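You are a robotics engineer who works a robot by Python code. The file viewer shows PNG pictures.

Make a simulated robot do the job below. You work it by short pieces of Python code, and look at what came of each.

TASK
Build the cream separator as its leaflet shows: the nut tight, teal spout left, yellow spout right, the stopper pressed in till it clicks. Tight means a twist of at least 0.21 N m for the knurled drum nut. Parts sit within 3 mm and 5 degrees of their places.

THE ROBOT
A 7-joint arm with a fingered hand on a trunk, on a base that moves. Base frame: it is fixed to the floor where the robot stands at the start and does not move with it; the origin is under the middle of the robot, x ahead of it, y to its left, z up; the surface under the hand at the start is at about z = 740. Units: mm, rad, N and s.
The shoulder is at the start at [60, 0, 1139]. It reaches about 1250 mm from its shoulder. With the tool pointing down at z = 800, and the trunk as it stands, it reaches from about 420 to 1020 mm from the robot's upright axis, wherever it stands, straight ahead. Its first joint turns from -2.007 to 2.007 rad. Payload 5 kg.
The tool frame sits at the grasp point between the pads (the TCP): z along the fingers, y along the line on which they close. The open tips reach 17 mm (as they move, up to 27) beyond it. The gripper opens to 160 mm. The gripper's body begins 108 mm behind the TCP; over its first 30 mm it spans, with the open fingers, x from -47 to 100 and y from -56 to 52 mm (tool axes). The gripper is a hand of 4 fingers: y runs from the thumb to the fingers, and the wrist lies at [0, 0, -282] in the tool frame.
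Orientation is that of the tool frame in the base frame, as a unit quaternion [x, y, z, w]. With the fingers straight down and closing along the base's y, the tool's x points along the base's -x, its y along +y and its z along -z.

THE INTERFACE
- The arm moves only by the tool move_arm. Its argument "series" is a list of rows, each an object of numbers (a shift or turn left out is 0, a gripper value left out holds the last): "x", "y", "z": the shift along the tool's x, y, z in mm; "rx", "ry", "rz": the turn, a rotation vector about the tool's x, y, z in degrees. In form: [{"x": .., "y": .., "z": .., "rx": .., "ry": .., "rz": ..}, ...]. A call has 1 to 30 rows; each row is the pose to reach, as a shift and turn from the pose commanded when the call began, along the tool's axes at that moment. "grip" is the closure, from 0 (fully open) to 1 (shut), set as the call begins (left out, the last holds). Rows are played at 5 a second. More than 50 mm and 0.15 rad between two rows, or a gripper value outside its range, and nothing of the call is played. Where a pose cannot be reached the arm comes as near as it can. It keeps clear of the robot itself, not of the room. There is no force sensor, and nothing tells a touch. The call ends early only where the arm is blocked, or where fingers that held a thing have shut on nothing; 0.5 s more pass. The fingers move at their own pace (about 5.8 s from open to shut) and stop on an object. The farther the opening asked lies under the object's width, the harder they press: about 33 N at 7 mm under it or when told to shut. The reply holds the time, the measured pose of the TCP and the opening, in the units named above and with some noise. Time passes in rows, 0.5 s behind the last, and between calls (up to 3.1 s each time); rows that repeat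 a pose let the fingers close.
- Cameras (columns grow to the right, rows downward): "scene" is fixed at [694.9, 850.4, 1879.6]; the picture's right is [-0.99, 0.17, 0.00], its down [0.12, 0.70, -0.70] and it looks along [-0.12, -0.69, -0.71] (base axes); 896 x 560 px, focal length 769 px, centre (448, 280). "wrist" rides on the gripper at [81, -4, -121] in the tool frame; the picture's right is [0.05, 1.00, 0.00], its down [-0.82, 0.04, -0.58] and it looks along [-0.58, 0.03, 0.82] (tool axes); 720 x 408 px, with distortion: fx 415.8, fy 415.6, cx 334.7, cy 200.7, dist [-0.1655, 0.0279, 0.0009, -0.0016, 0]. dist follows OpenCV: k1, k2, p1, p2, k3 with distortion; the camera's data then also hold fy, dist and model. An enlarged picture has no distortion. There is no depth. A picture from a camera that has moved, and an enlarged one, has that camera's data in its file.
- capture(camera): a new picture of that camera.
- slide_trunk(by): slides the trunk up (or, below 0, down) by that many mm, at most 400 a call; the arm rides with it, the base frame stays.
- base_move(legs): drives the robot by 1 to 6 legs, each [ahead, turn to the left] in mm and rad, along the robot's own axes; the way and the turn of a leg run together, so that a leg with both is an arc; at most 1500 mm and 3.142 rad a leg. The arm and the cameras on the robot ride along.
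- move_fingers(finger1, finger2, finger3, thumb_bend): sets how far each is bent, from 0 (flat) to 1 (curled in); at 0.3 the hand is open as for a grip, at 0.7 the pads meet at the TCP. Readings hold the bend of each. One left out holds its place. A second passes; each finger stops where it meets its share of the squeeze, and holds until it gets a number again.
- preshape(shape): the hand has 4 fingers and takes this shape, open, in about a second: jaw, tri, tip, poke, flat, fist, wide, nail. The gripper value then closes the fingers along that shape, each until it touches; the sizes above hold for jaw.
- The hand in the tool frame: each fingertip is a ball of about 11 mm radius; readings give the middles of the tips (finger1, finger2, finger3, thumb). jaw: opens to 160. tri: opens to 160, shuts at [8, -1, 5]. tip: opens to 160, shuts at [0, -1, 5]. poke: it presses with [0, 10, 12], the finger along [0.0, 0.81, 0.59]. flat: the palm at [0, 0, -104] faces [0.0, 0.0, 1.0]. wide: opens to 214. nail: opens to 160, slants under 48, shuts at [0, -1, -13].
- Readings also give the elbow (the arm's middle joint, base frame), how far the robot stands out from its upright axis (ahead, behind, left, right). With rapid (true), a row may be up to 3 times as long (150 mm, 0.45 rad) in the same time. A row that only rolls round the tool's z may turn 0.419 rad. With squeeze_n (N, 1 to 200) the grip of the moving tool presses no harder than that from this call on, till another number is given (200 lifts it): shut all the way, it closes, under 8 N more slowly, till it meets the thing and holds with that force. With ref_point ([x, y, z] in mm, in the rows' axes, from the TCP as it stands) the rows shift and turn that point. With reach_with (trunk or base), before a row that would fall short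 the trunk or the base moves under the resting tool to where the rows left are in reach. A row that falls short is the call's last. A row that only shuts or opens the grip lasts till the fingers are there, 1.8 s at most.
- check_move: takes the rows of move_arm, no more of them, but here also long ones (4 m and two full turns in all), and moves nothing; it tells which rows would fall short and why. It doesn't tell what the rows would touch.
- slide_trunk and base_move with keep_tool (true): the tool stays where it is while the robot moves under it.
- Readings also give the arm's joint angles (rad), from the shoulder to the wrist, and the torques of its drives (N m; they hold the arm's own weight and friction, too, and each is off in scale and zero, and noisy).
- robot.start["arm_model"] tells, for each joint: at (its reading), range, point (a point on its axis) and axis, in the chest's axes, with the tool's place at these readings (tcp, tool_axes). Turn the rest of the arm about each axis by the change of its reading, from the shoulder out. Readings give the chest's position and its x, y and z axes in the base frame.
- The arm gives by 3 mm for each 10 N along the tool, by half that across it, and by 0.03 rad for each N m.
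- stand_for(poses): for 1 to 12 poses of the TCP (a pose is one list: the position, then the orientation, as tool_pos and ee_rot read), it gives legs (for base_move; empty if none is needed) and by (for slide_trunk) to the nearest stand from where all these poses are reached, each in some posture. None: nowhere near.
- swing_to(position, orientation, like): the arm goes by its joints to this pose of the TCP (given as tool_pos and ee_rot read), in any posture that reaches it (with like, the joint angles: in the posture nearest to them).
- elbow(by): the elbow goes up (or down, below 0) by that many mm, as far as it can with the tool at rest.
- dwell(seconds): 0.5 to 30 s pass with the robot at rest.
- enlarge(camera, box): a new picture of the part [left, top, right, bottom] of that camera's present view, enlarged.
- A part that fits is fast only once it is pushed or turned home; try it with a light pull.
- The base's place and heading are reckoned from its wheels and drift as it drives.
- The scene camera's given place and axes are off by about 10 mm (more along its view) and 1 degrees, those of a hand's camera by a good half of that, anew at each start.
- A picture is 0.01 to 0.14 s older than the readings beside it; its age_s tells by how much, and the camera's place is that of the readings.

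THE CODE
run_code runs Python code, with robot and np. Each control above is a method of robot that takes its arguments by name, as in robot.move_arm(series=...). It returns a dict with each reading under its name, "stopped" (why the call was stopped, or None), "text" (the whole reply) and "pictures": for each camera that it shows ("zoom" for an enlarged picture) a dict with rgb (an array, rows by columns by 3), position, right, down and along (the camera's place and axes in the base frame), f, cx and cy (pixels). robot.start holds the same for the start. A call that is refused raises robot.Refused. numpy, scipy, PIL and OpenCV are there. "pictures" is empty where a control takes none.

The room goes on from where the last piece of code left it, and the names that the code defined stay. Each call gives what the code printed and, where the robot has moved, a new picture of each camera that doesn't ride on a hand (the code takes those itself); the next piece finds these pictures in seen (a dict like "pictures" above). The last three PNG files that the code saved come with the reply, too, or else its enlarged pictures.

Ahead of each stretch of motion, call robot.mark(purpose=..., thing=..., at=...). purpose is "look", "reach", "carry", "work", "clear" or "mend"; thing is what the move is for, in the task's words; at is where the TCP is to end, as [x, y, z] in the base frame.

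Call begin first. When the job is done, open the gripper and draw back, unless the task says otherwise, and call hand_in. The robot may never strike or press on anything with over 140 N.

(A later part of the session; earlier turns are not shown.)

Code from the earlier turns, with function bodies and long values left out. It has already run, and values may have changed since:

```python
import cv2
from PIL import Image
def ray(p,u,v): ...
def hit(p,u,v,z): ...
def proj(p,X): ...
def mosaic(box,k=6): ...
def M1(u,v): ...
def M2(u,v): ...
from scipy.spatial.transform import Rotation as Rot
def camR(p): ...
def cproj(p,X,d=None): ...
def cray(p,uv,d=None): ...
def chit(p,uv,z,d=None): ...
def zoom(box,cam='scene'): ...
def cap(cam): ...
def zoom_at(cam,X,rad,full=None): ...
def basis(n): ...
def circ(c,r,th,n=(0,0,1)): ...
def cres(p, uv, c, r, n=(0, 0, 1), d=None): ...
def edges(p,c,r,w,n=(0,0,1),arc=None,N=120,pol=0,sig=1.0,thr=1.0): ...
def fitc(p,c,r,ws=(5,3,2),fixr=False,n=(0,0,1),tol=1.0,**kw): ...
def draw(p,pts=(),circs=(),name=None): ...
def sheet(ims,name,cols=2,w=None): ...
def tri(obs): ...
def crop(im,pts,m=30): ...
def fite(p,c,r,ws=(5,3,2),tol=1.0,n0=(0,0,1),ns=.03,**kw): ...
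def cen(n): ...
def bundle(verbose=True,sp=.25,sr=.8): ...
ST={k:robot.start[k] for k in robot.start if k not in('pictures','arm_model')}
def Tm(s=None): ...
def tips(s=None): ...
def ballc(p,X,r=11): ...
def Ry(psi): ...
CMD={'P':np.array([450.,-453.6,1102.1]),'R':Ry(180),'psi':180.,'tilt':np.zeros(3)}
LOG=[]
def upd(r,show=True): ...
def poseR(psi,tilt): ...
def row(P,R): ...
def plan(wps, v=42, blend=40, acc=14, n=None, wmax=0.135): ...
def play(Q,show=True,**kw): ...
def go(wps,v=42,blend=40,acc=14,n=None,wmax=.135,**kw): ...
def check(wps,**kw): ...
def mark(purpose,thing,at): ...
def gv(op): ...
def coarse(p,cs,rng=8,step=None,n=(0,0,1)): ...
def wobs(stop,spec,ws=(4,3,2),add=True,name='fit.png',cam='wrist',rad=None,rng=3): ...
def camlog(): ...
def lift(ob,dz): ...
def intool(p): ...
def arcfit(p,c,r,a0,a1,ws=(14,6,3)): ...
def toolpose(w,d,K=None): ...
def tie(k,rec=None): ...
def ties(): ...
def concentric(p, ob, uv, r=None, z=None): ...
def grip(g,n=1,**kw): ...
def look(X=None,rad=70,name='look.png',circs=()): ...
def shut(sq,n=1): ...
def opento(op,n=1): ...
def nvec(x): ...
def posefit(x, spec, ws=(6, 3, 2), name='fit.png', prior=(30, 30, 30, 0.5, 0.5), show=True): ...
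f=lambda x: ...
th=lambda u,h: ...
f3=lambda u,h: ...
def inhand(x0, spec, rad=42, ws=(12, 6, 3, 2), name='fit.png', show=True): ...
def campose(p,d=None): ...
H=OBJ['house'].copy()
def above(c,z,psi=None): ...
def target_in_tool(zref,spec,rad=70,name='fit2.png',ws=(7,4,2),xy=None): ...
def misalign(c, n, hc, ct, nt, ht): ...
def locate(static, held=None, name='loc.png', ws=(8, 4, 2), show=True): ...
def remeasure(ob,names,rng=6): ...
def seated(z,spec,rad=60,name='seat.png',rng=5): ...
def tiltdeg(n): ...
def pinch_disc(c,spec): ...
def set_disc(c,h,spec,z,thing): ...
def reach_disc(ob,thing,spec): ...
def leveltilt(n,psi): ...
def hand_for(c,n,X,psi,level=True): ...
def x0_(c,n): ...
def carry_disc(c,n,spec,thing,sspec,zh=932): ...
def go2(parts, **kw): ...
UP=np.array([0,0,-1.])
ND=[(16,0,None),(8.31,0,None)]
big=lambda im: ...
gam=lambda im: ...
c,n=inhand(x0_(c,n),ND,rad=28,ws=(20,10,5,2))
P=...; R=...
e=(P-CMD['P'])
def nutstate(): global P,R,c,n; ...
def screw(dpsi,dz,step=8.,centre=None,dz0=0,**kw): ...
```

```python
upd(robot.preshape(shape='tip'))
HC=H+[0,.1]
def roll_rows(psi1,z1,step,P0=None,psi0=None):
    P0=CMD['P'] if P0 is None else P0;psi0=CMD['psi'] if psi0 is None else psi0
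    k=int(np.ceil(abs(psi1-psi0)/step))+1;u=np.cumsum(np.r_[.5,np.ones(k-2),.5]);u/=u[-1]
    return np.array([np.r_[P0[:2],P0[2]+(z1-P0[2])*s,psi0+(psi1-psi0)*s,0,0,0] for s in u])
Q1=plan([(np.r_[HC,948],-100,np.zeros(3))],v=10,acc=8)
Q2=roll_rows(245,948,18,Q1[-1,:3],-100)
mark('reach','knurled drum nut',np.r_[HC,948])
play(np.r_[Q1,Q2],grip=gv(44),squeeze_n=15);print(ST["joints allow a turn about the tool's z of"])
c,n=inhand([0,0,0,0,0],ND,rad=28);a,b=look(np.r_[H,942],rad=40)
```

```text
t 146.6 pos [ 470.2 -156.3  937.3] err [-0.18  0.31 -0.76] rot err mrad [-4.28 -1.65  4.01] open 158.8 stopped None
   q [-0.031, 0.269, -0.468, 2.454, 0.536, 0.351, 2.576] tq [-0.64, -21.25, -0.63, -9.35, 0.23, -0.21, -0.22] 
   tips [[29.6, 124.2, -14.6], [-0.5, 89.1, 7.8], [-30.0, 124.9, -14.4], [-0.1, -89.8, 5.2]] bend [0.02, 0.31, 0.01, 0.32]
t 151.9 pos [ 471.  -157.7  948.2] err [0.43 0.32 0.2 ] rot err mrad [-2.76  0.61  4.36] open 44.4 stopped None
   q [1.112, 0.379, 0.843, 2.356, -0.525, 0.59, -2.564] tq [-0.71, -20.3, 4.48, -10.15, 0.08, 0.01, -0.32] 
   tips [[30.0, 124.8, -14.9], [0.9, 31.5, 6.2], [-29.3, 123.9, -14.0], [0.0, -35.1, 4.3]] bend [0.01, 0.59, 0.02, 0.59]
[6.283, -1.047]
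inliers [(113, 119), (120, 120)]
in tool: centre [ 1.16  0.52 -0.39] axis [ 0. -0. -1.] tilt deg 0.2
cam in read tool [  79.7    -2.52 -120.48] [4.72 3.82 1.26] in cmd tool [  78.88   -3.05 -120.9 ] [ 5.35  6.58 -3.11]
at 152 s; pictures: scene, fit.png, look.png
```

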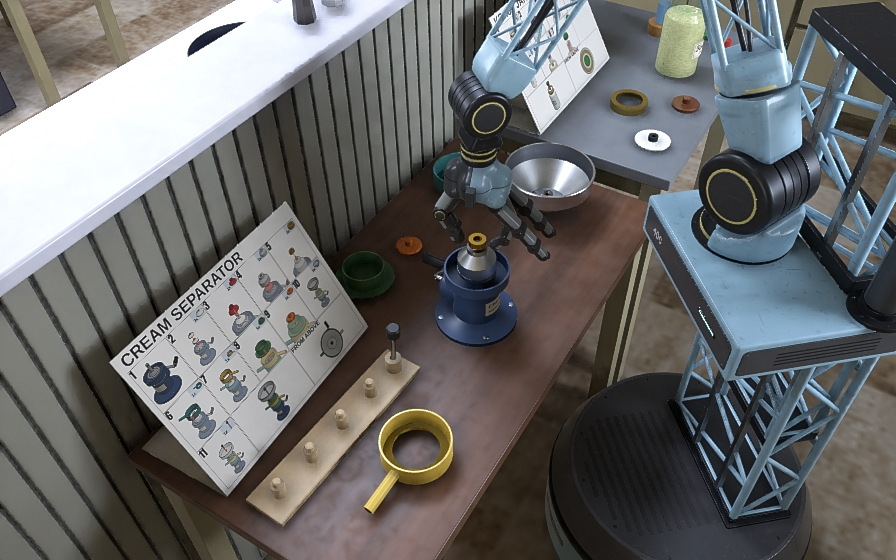

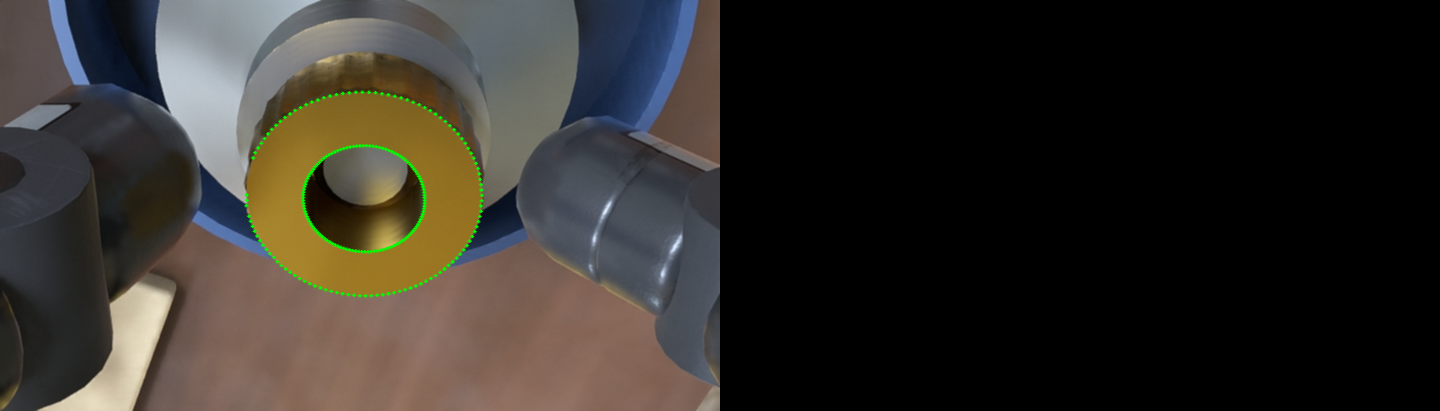

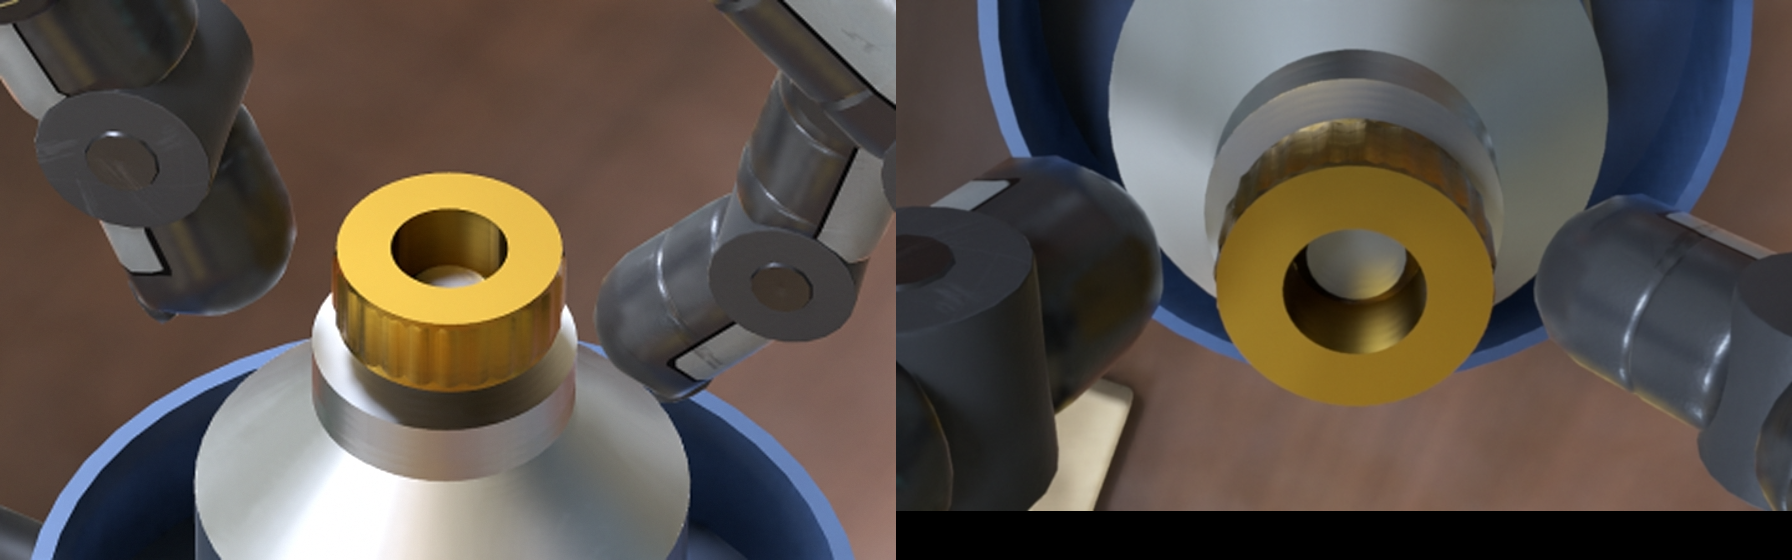

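```python
def nutz():
    return seated(CMD['P'][2]-NOFF,[(8.31,0,None),(16,0,[(-50,50),(130,230)])],rad=40,rng=3.5)
NOFF=0
mark('work','knurled drum nut',np.r_[HC,946])
opento(24)
z0=nutz()
play(roll_rows(65,947,15));z1=nutz()
if z0-z1>.6:
    play(roll_rows(-115,946,15));z2=nutz()
c,n=inhand([0,0,0,0,0],ND,rad=28);a,b=look(np.r_[H,942],rad=40)
```

```text
t 154.1 pos [ 470.5 -158.2  948.3] err [-0.07 -0.18  0.3 ] rot err mrad [-2.76  0.61  1.6 ] open 27.4 stopped None
   q [1.114, 0.379, 0.843, 2.356, -0.522, 0.59, -2.566] tq [-0.4, -22.38, 5.12, -11.53, 0.08, -0.09, -0.05] 
   tips [[30.2, 100.4, 3.2], [-0.8, 22.5, 5.6], [-30.2, 94.4, 3.6], [0.0, -25.3, 3.5]] bend [0.22, 0.64, 0.26, 0.63]
inliers [(120, 120), (68, 68)]
if on the axis: z 948.14 side offset [-0.05  0.01] tilt deg [-0.08  0.  ]
t 157.2 pos [ 471.  -157.9  947.1] err [0.43 0.12 0.1 ] rot err mrad [ 3.22 -5.06 -2.85] open 25.5 stopped None
   q [0.449, 0.269, 0.087, 2.356, -0.04, 0.515, 0.11] tq [-0.96, -25.4, 1.27, -11.51, 0.18, -0.35, -0.06] 
   tips [[29.5, 95.4, 3.9], [-0.8, 22.5, 5.6], [-30.2, 94.4, 3.6], [0.4, -25.3, 3.7]] bend [0.27, 0.64, 0.27, 0.63]
inliers [(120, 120), (68, 68)]
if on the axis: z 947.15 side offset [-0.06  0.01] tilt deg [-0.09  0.01]
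t 160.2 pos [ 470.5 -158.8  946.9] err [-0.07 -0.78  0.9 ] rot err mrad [0.   0.   3.29] open 24.7 stopped None
   q [-0.176, 0.323, -0.607, 2.354, 0.353, 0.55, 2.866] tq [-1.11, -23.25, -1.44, -10.91, 0.24, 0.05, -0.21] 
   tips [[30.1, 104.2, 0.7], [0.2, 23.6, 7.1], [-30.3, 104.0, -0.5], [0.4, -25.3, 3.7]] bend [0.2, 0.63, 0.2, 0.64]
inliers [(120, 120), (68, 68)]
if on the axis: z 946.13 side offset [-0.06  0.01] tilt deg [-0.12  0.03]
inliers [(100, 107), (120, 120)]
in tool: centre [0.63 0.19 0.72] axis [ 0.  0. -1.] tilt deg 0.1
cam in read tool [  80.28   -3.18 -121.1 ] [-1.4   3.88  0.54] in cmd tool [  81.     -3.71 -122.  ] [-1.39  3.88 -2.75]
at 160 s; pictures: scene, seat.png, fit.png, look.png
```

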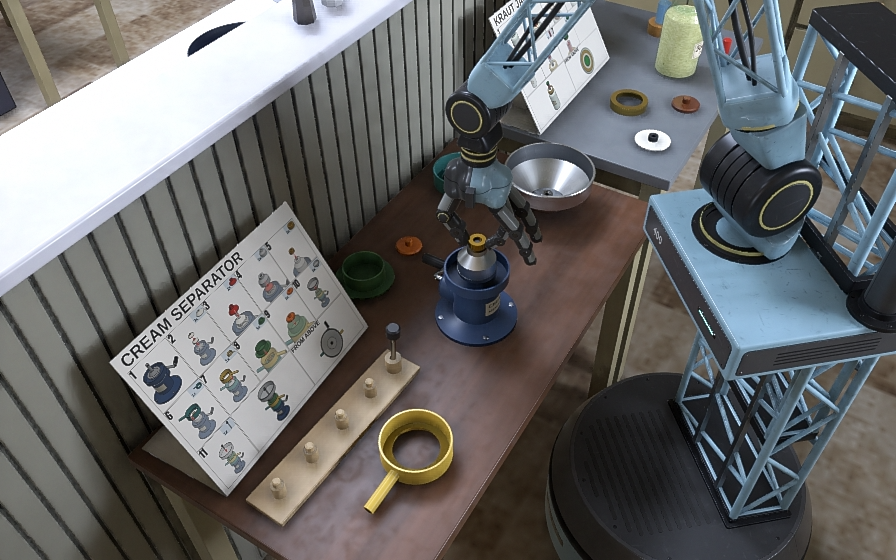

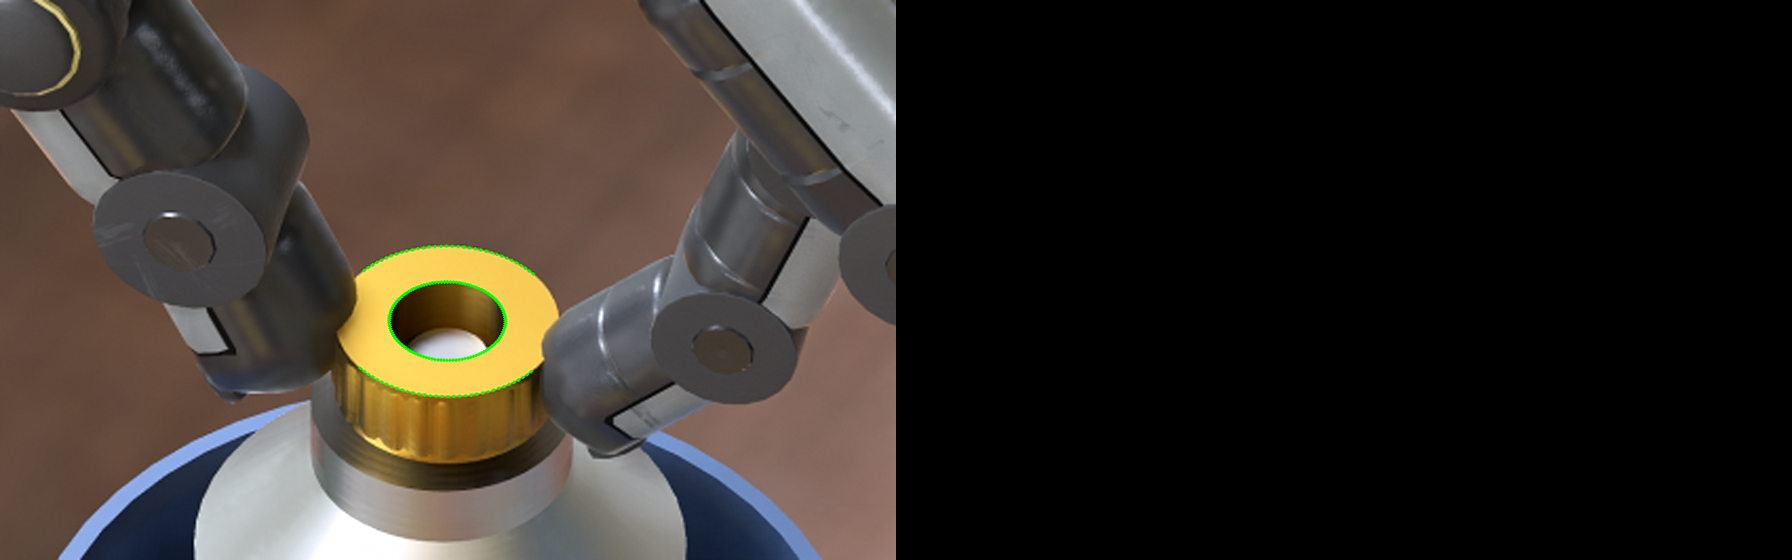

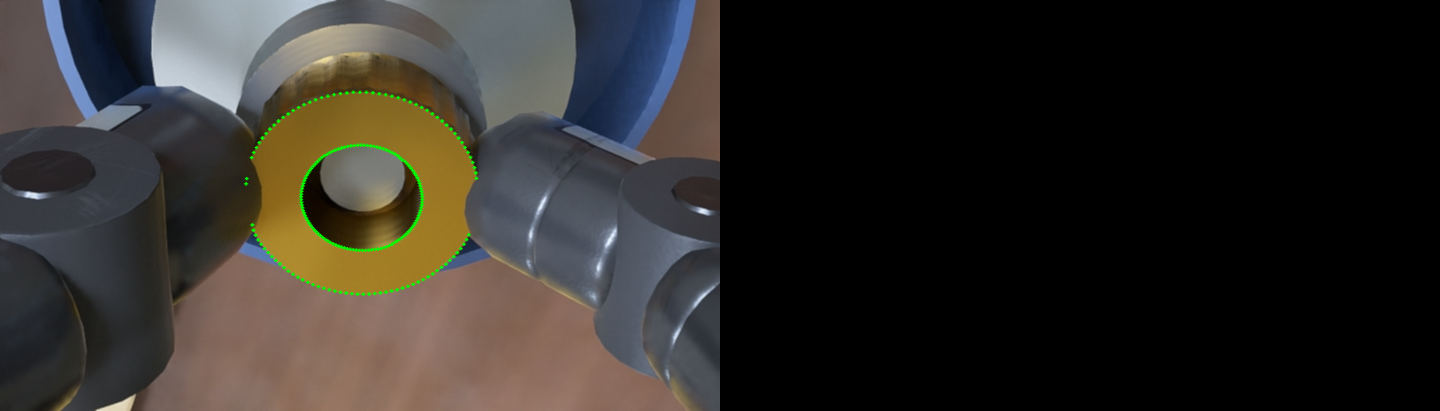

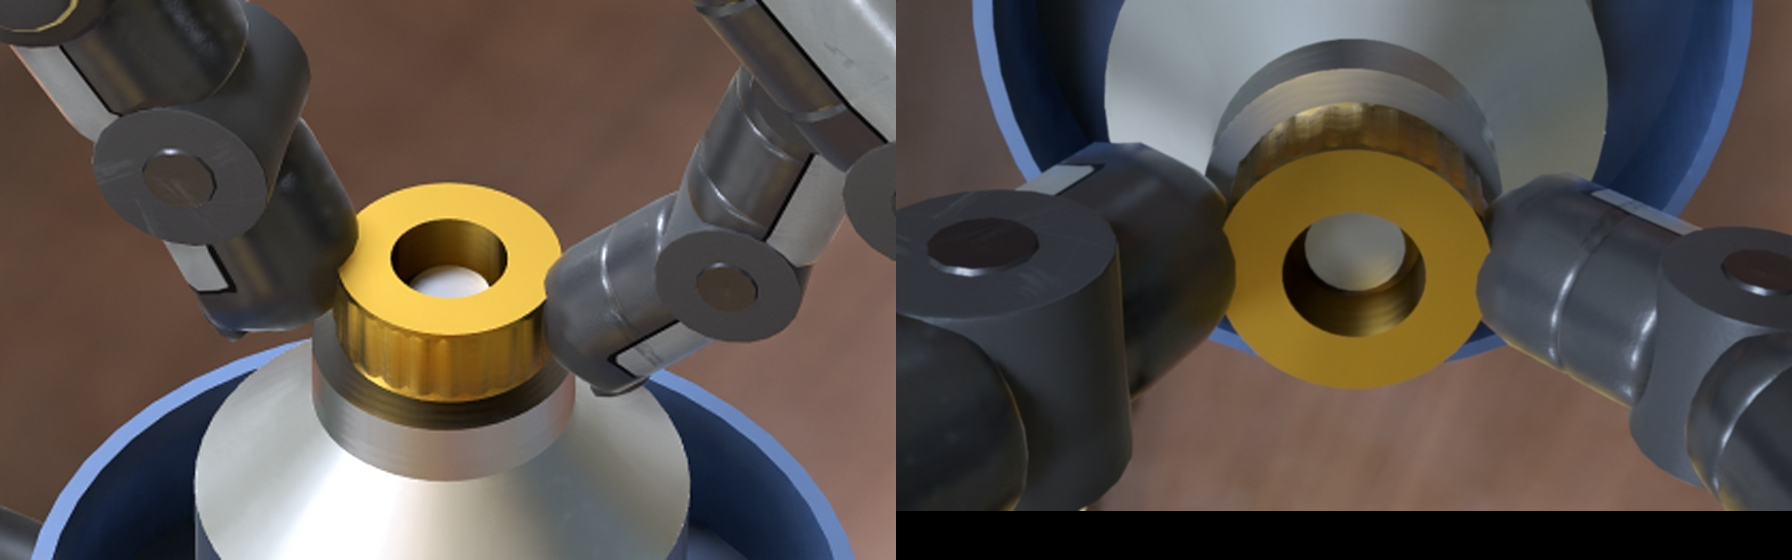

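```python
opento(42)
play(roll_rows(245,947.6,21));NOFF=1.5
opento(24);z0=nutz()
play(roll_rows(-115,945.6,15));z2=nutz()
c,n=inhand([0,0,-1.5,0,0],ND,rad=28);a,b=look(np.r_[H,942],rad=40)
```

```text
t 162.6 pos [ 470.1 -158.6  946.7] err [-0.47 -0.58  0.7 ] rot err mrad [0.  0.  1.6] open 40.1 stopped None
   q [-0.176, 0.326, -0.604, 2.354, 0.358, 0.546, 2.864] tq [-0.65, -22.74, -1.81, -9.44, 0.16, -0.04, -0.19] 
   tips [[30.1, 121.9, -11.6], [-0.8, 31.7, 8.0], [-29.6, 124.9, -15.0], [0.0, -33.9, 4.7]] bend [0.03, 0.59, 0.01, 0.6]
t 166.9 pos [ 470.7 -158.4  948.2] err [ 0.13 -0.38  0.6 ] rot err mrad [ 1.07 -1.69  8.81] open 40.1 stopped None
   q [1.1, 0.375, 0.826, 2.354, -0.508, 0.588, -2.59] tq [-1.15, -20.46, 4.75, -10.91, 0.18, 0.02, 0.11] 
   tips [[30.1, 121.9, -11.6], [-0.8, 31.7, 8.0], [-29.6, 124.9, -15.0], [0.0, -33.9, 4.7]] bend [0.03, 0.59, 0.01, 0.6]
t 168.0 pos [ 469.7 -157.7  947.1] err [-0.87  0.32 -0.5 ] rot err mrad [0.   0.   4.36] open 26.9 stopped None
   q [1.096, 0.375, 0.824, 2.354, -0.508, 0.586, -2.585] tq [-0.75, -20.94, 5.37, -10.51, 0.16, -0.02, -0.17] 
   tips [[29.4, 114.5, -6.2], [0.2, 22.7, 5.7], [-30.2, 116.3, -8.0], [-0.2, -24.4, 4.5]] bend [0.1, 0.64, 0.09, 0.63]
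inliers [(120, 120), (68, 68)]
if on the axis: z 946.14 side offset [-0.06  0.01] tilt deg [-0.11  0.01]
t 173.5 pos [ 470.5 -158.5  946.2] err [-0.07 -0.48  0.6 ] rot err mrad [ 4.45  0.46 -5.61] open 26.0 stopped None
   q [-0.218, 0.335, -0.658, 2.354, 0.394, 0.557, 2.829] tq [0.06, -22.68, -2.6, -10.26, 0.18, 0.04, 0.0] 
   tips [[29.3, 95.6, 3.9], [0.2, 22.7, 5.7], [-29.8, 95.1, 4.5], [-0.2, -24.4, 4.5]] bend [0.26, 0.64, 0.26, 0.64]
inliers [(120, 120), (68, 68)]
if on the axis: z 944.13 side offset [-0.05  0.01] tilt deg [-0.1   0.03]
inliers [(95, 99), (118, 120)]
in tool: centre [0.76 0.42 1.28] axis [-0.  0. -1.] tilt deg 0.1
cam in read tool [  80.87   -4.13 -119.22] [-0.01  7.95 -3.22] in cmd tool [  81.82   -4.09 -119.5 ] [-2.33  4.11  2.38]
at 173 s; pictures: scene, seat.png, fit.png, look.png
```

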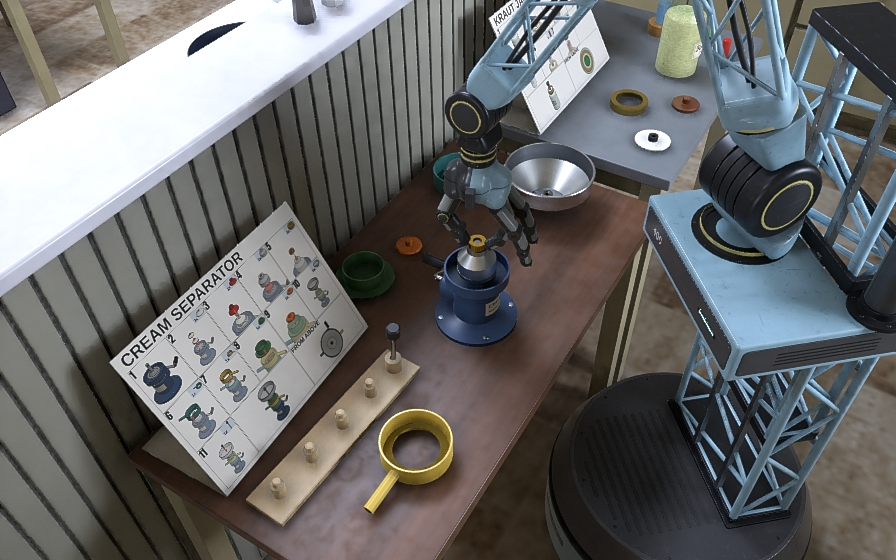

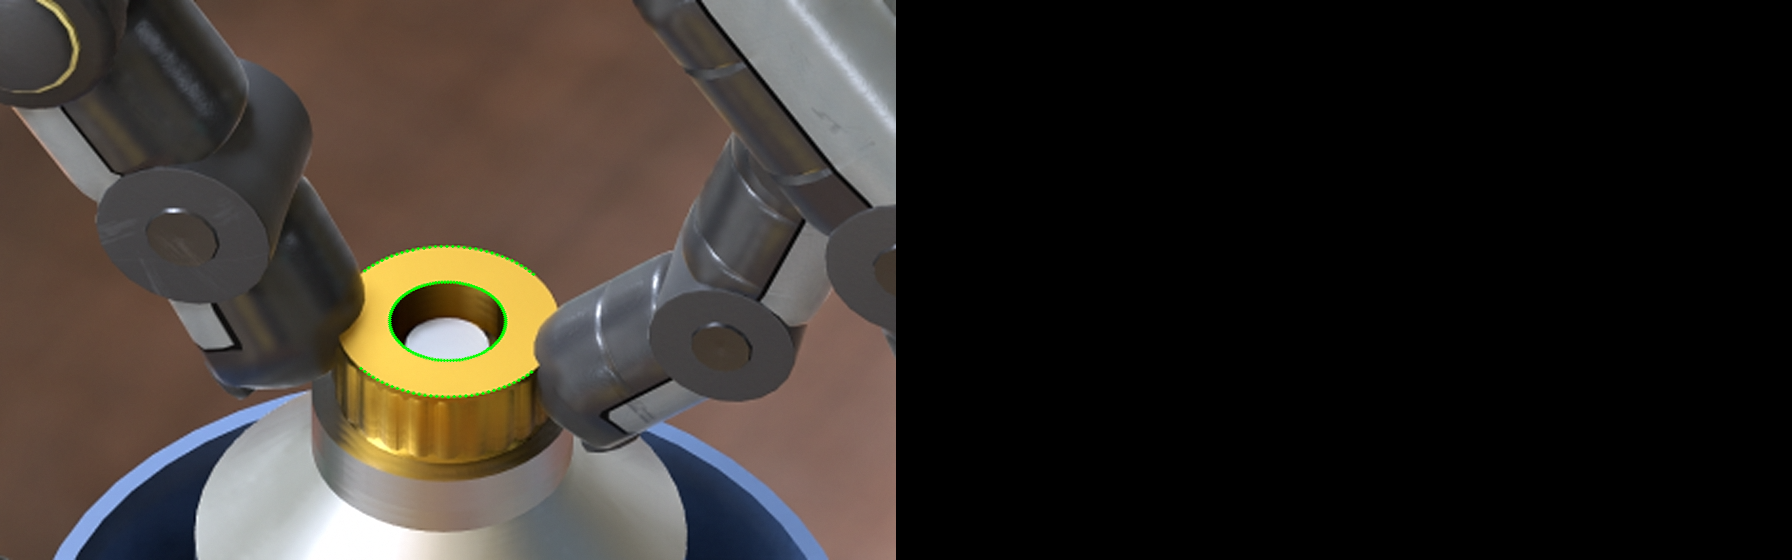

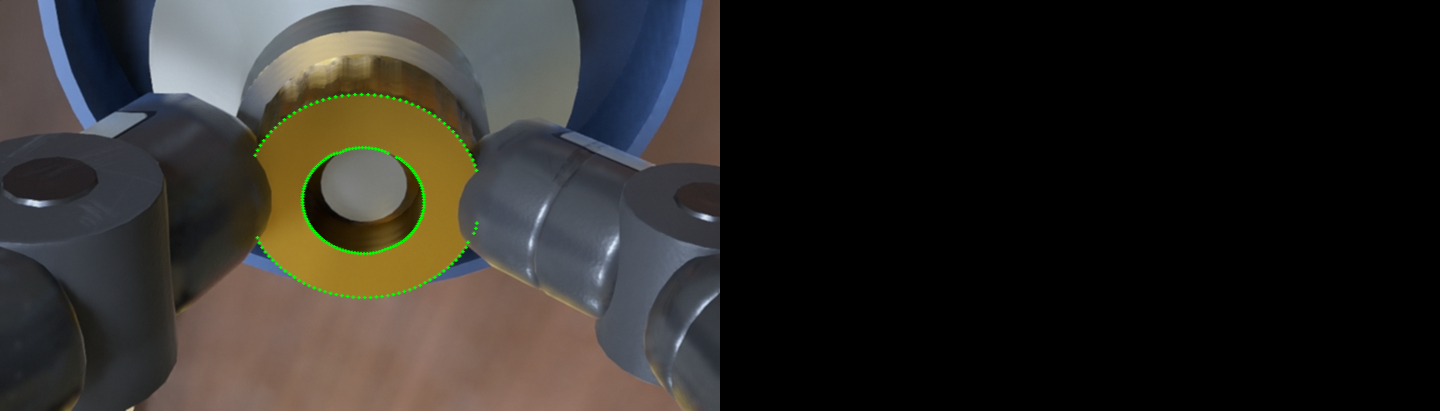

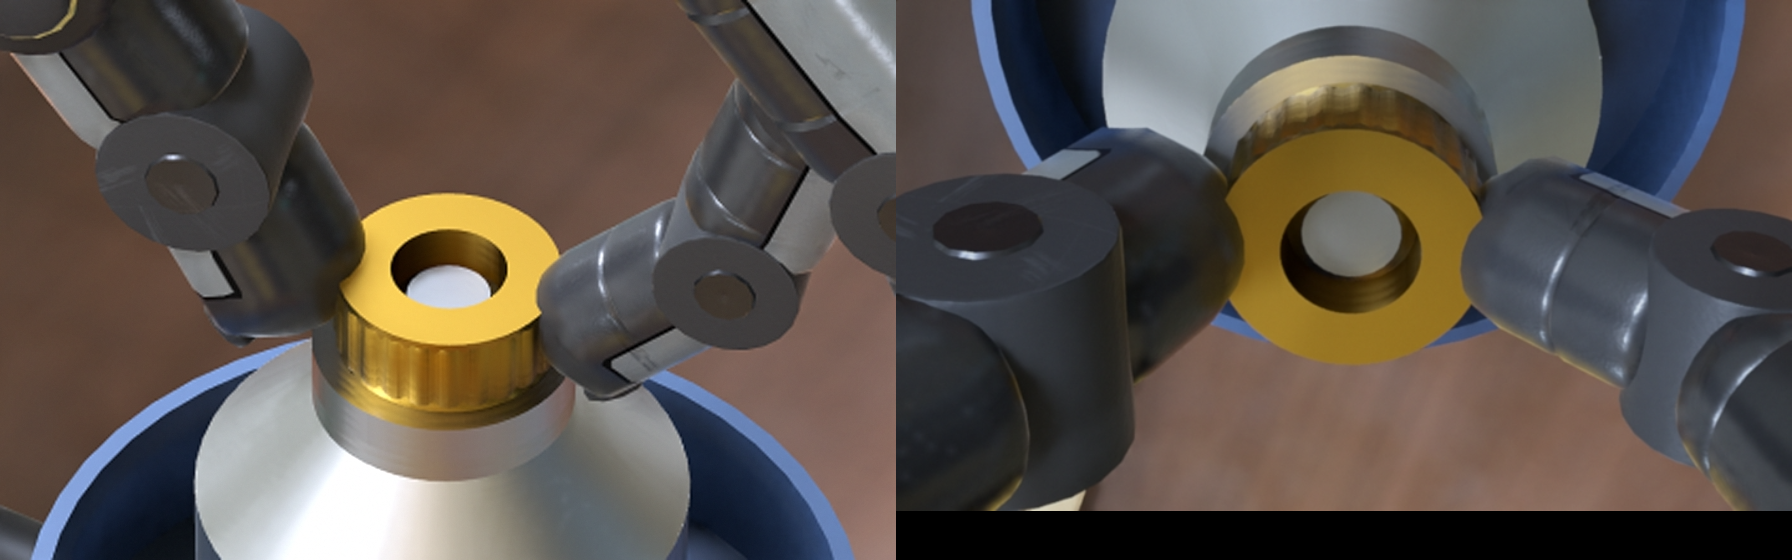

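```python
tq=np.array([s['joint torques'][6] for s,_ in LOG]);print('baseline',tq.mean(),tq.std());TQ0=tq.mean()
opento(42)
play(roll_rows(268,947.6,21));NOFF=3.5
grip(gv(20),1,squeeze_n=24);z0=nutz()
def twist():
    print('psi',CMD['psi'],'torque %.2f'%(ST['joint torques'][6]-TQ0),'from give %.2f'%(Rot.from_matrix(Tm()[1]@CMD['R'].T).as_rotvec()[2]/.03),ST["joints allow a turn about the tool's z of"])
play(roll_rows(-12,946.05,15));twist()
c,n=inhand([0,0,-3.5,0,0],ND,rad=28);a,b=look(np.r_[H,942],rad=40)
```

```text
baseline -0.12454545454545456 0.0787628165266938
t 175.2 pos [ 470.4 -158.7  946.3] err [-0.17 -0.68  0.7 ] rot err mrad [1.69 1.07 1.6 ] open 42.1 stopped None
   q [-0.218, 0.335, -0.656, 2.354, 0.393, 0.555, 2.827] tq [-1.32, -22.07, -2.14, -9.43, 0.28, 0.04, -0.06] 
   tips [[30.8, 123.5, -14.2], [0.3, 31.1, 7.0], [-29.9, 123.6, -14.2], [-0.7, -34.0, 3.8]] bend [0.02, 0.6, 0.02, 0.59]
t 179.7 pos [ 471.3 -158.1  947.2] err [ 0.73 -0.08 -0.4 ] rot err mrad [-4.22  1.49  3.79] open 42.1 stopped None
   q [1.211, 0.431, 0.969, 2.354, -0.634, 0.628, -2.861] tq [0.31, -21.17, 4.33, -9.42, 0.24, 0.01, -0.21] 
   tips [[29.6, 124.0, -14.3], [0.3, 31.1, 7.0], [-29.6, 125.0, -15.6], [-0.7, -34.0, 3.8]] bend [0.02, 0.6, 0.02, 0.59]
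t 181.0 pos [ 470.6 -158.   947.2] err [ 0.03  0.02 -0.4 ] rot err mrad [-5.66  0.1   0.96] open 27.1 stopped None
   q [1.21, 0.431, 0.965, 2.356, -0.635, 0.627, -2.859] tq [-2.28, -21.05, 6.11, -11.66, -0.04, -0.33, -0.22] 
   tips [[29.8, 112.7, -5.9], [-1.2, 24.1, 5.6], [-30.0, 113.5, -6.0], [0.1, -24.7, 2.9]] bend [0.12, 0.64, 0.11, 0.63]
inliers [(120, 120), (68, 68)]
if on the axis: z 944.15 side offset [-0.05  0.01] tilt deg [-0.11  0.02]
t 185.5 pos [ 473.2 -159.   949.9] err [ 2.63 -0.98  3.85] rot err mrad [-2.2  -1.78  5.13] open 26.7 stopped None
   q [0.243, 0.271, -0.136, 2.351, 0.075, 0.522, 1.335] tq [0.67, -19.11, -0.28, -5.34, 0.49, 1.61, -0.04] 
   tips [[29.3, 94.6, 4.1], [-1.2, 24.1, 5.6], [-30.3, 93.9, 3.5], [-0.1, -24.3, 2.9]] bend [0.28, 0.64, 0.27, 0.63]
psi -12.0 torque 0.08 from give 0.17 [2.793, -5.585]
inliers [(87, 95), (111, 117)]
in tool: centre [-2.15  0.3   5.71] axis [ 0. -0. -1.] tilt deg 0.2
cam in read tool [  81.03   -4.27 -119.43] [ 3.99  4.96 -2.05] in cmd tool [  83.52   -4.48 -123.45] [ 2.22  7.14 -7.19]
at 185 s; pictures: scene, seat.png, fit.png, look.png
```

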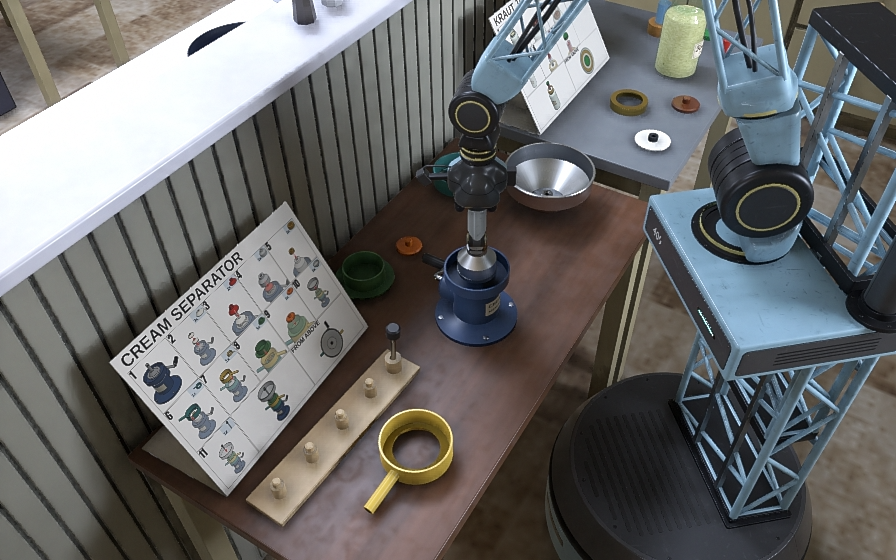

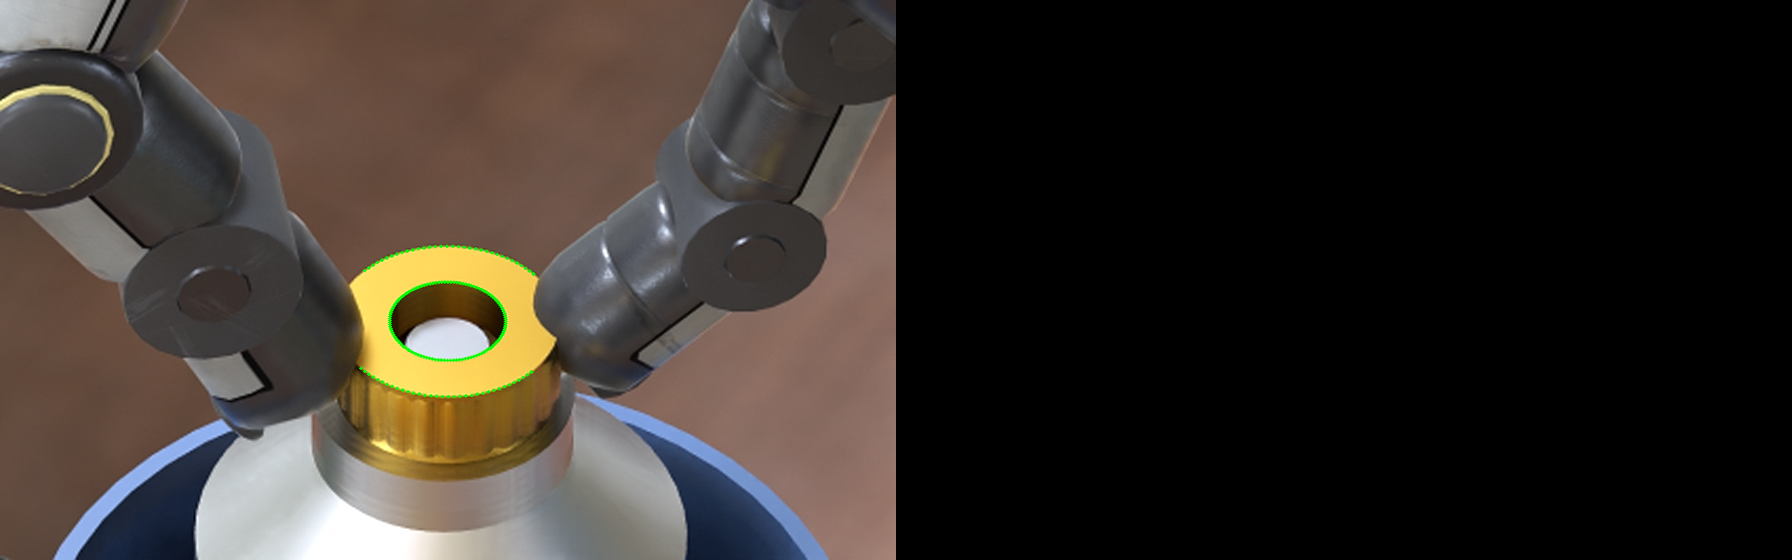

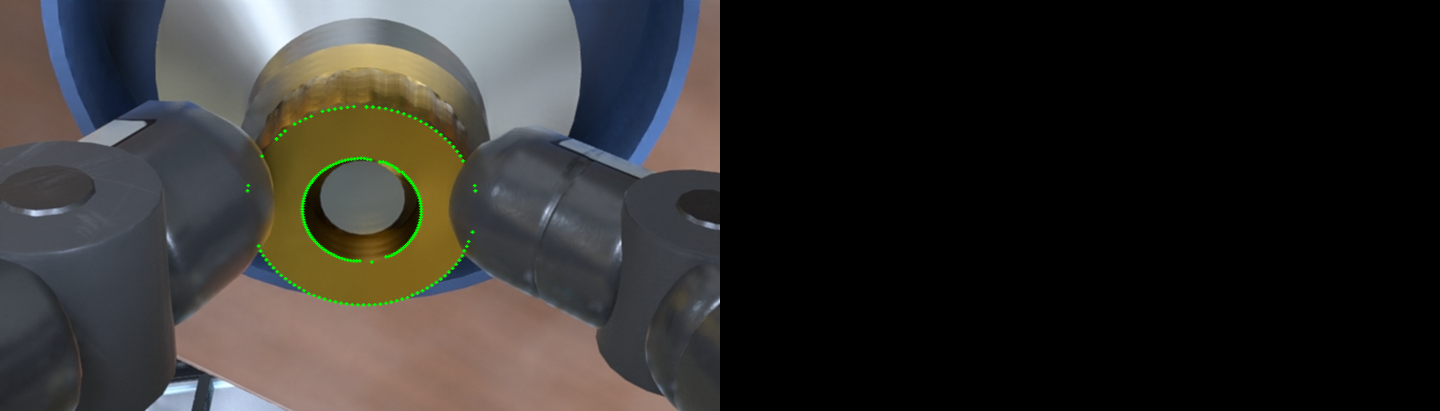

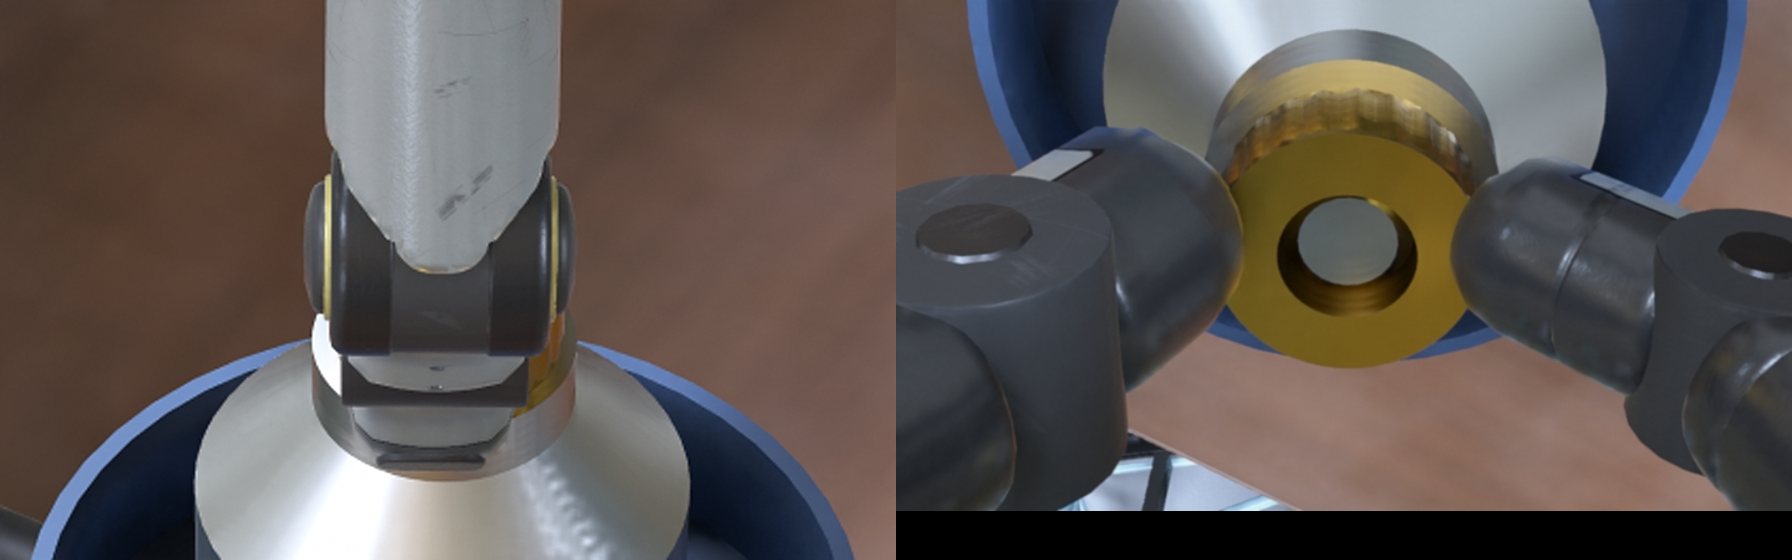

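```python
def nutw():
    global c,n,P,R
    c,n=inhand(x0_(c,UP),[(16,0,[(-55,55),(125,235)]),(8.31,0,None)],rad=22)
    P,R=locate([[('hood_s',[(-70,70)]),('hood_o',[(-60,60)])],[('h_rim',[(-80,80)]),('h_rimi',[(-80,80)])],[('h_top',[(60,300)])]])
    h=P+R@c;print('nut top',h,'off',h[:2]-H);return h[2]
nutw()
p=zoom_at('scene',np.r_[H,935],20);Image.fromarray(cv2.resize(draw(p,circs=[(np.r_[H,z],16) for z in(944.13,)])[100:460,200:700],None,fx=3,fy=3,interpolation=cv2.INTER_CUBIC)).save('b.png')
```

```text
inliers [(71, 73), (107, 114)]
in tool: centre [-2.05  0.29  5.51] axis [ 0. -0. -1.] tilt deg 0.1
inliers [(47, 47), (37, 38), (27, 27), (32, 32), (77, 80)]
true-cmd [ 2.35 -0.31  2.89] [ 1.15 -2.37  5.09] true-read [-0.28  0.67 -0.96] true-camread [0.47 0.27 1.22]
nut top [ 470.86 -158.19  943.42] off [ 0.3  -0.07]
at 185 s; pictures: fit.png, loc.png, b.png
```

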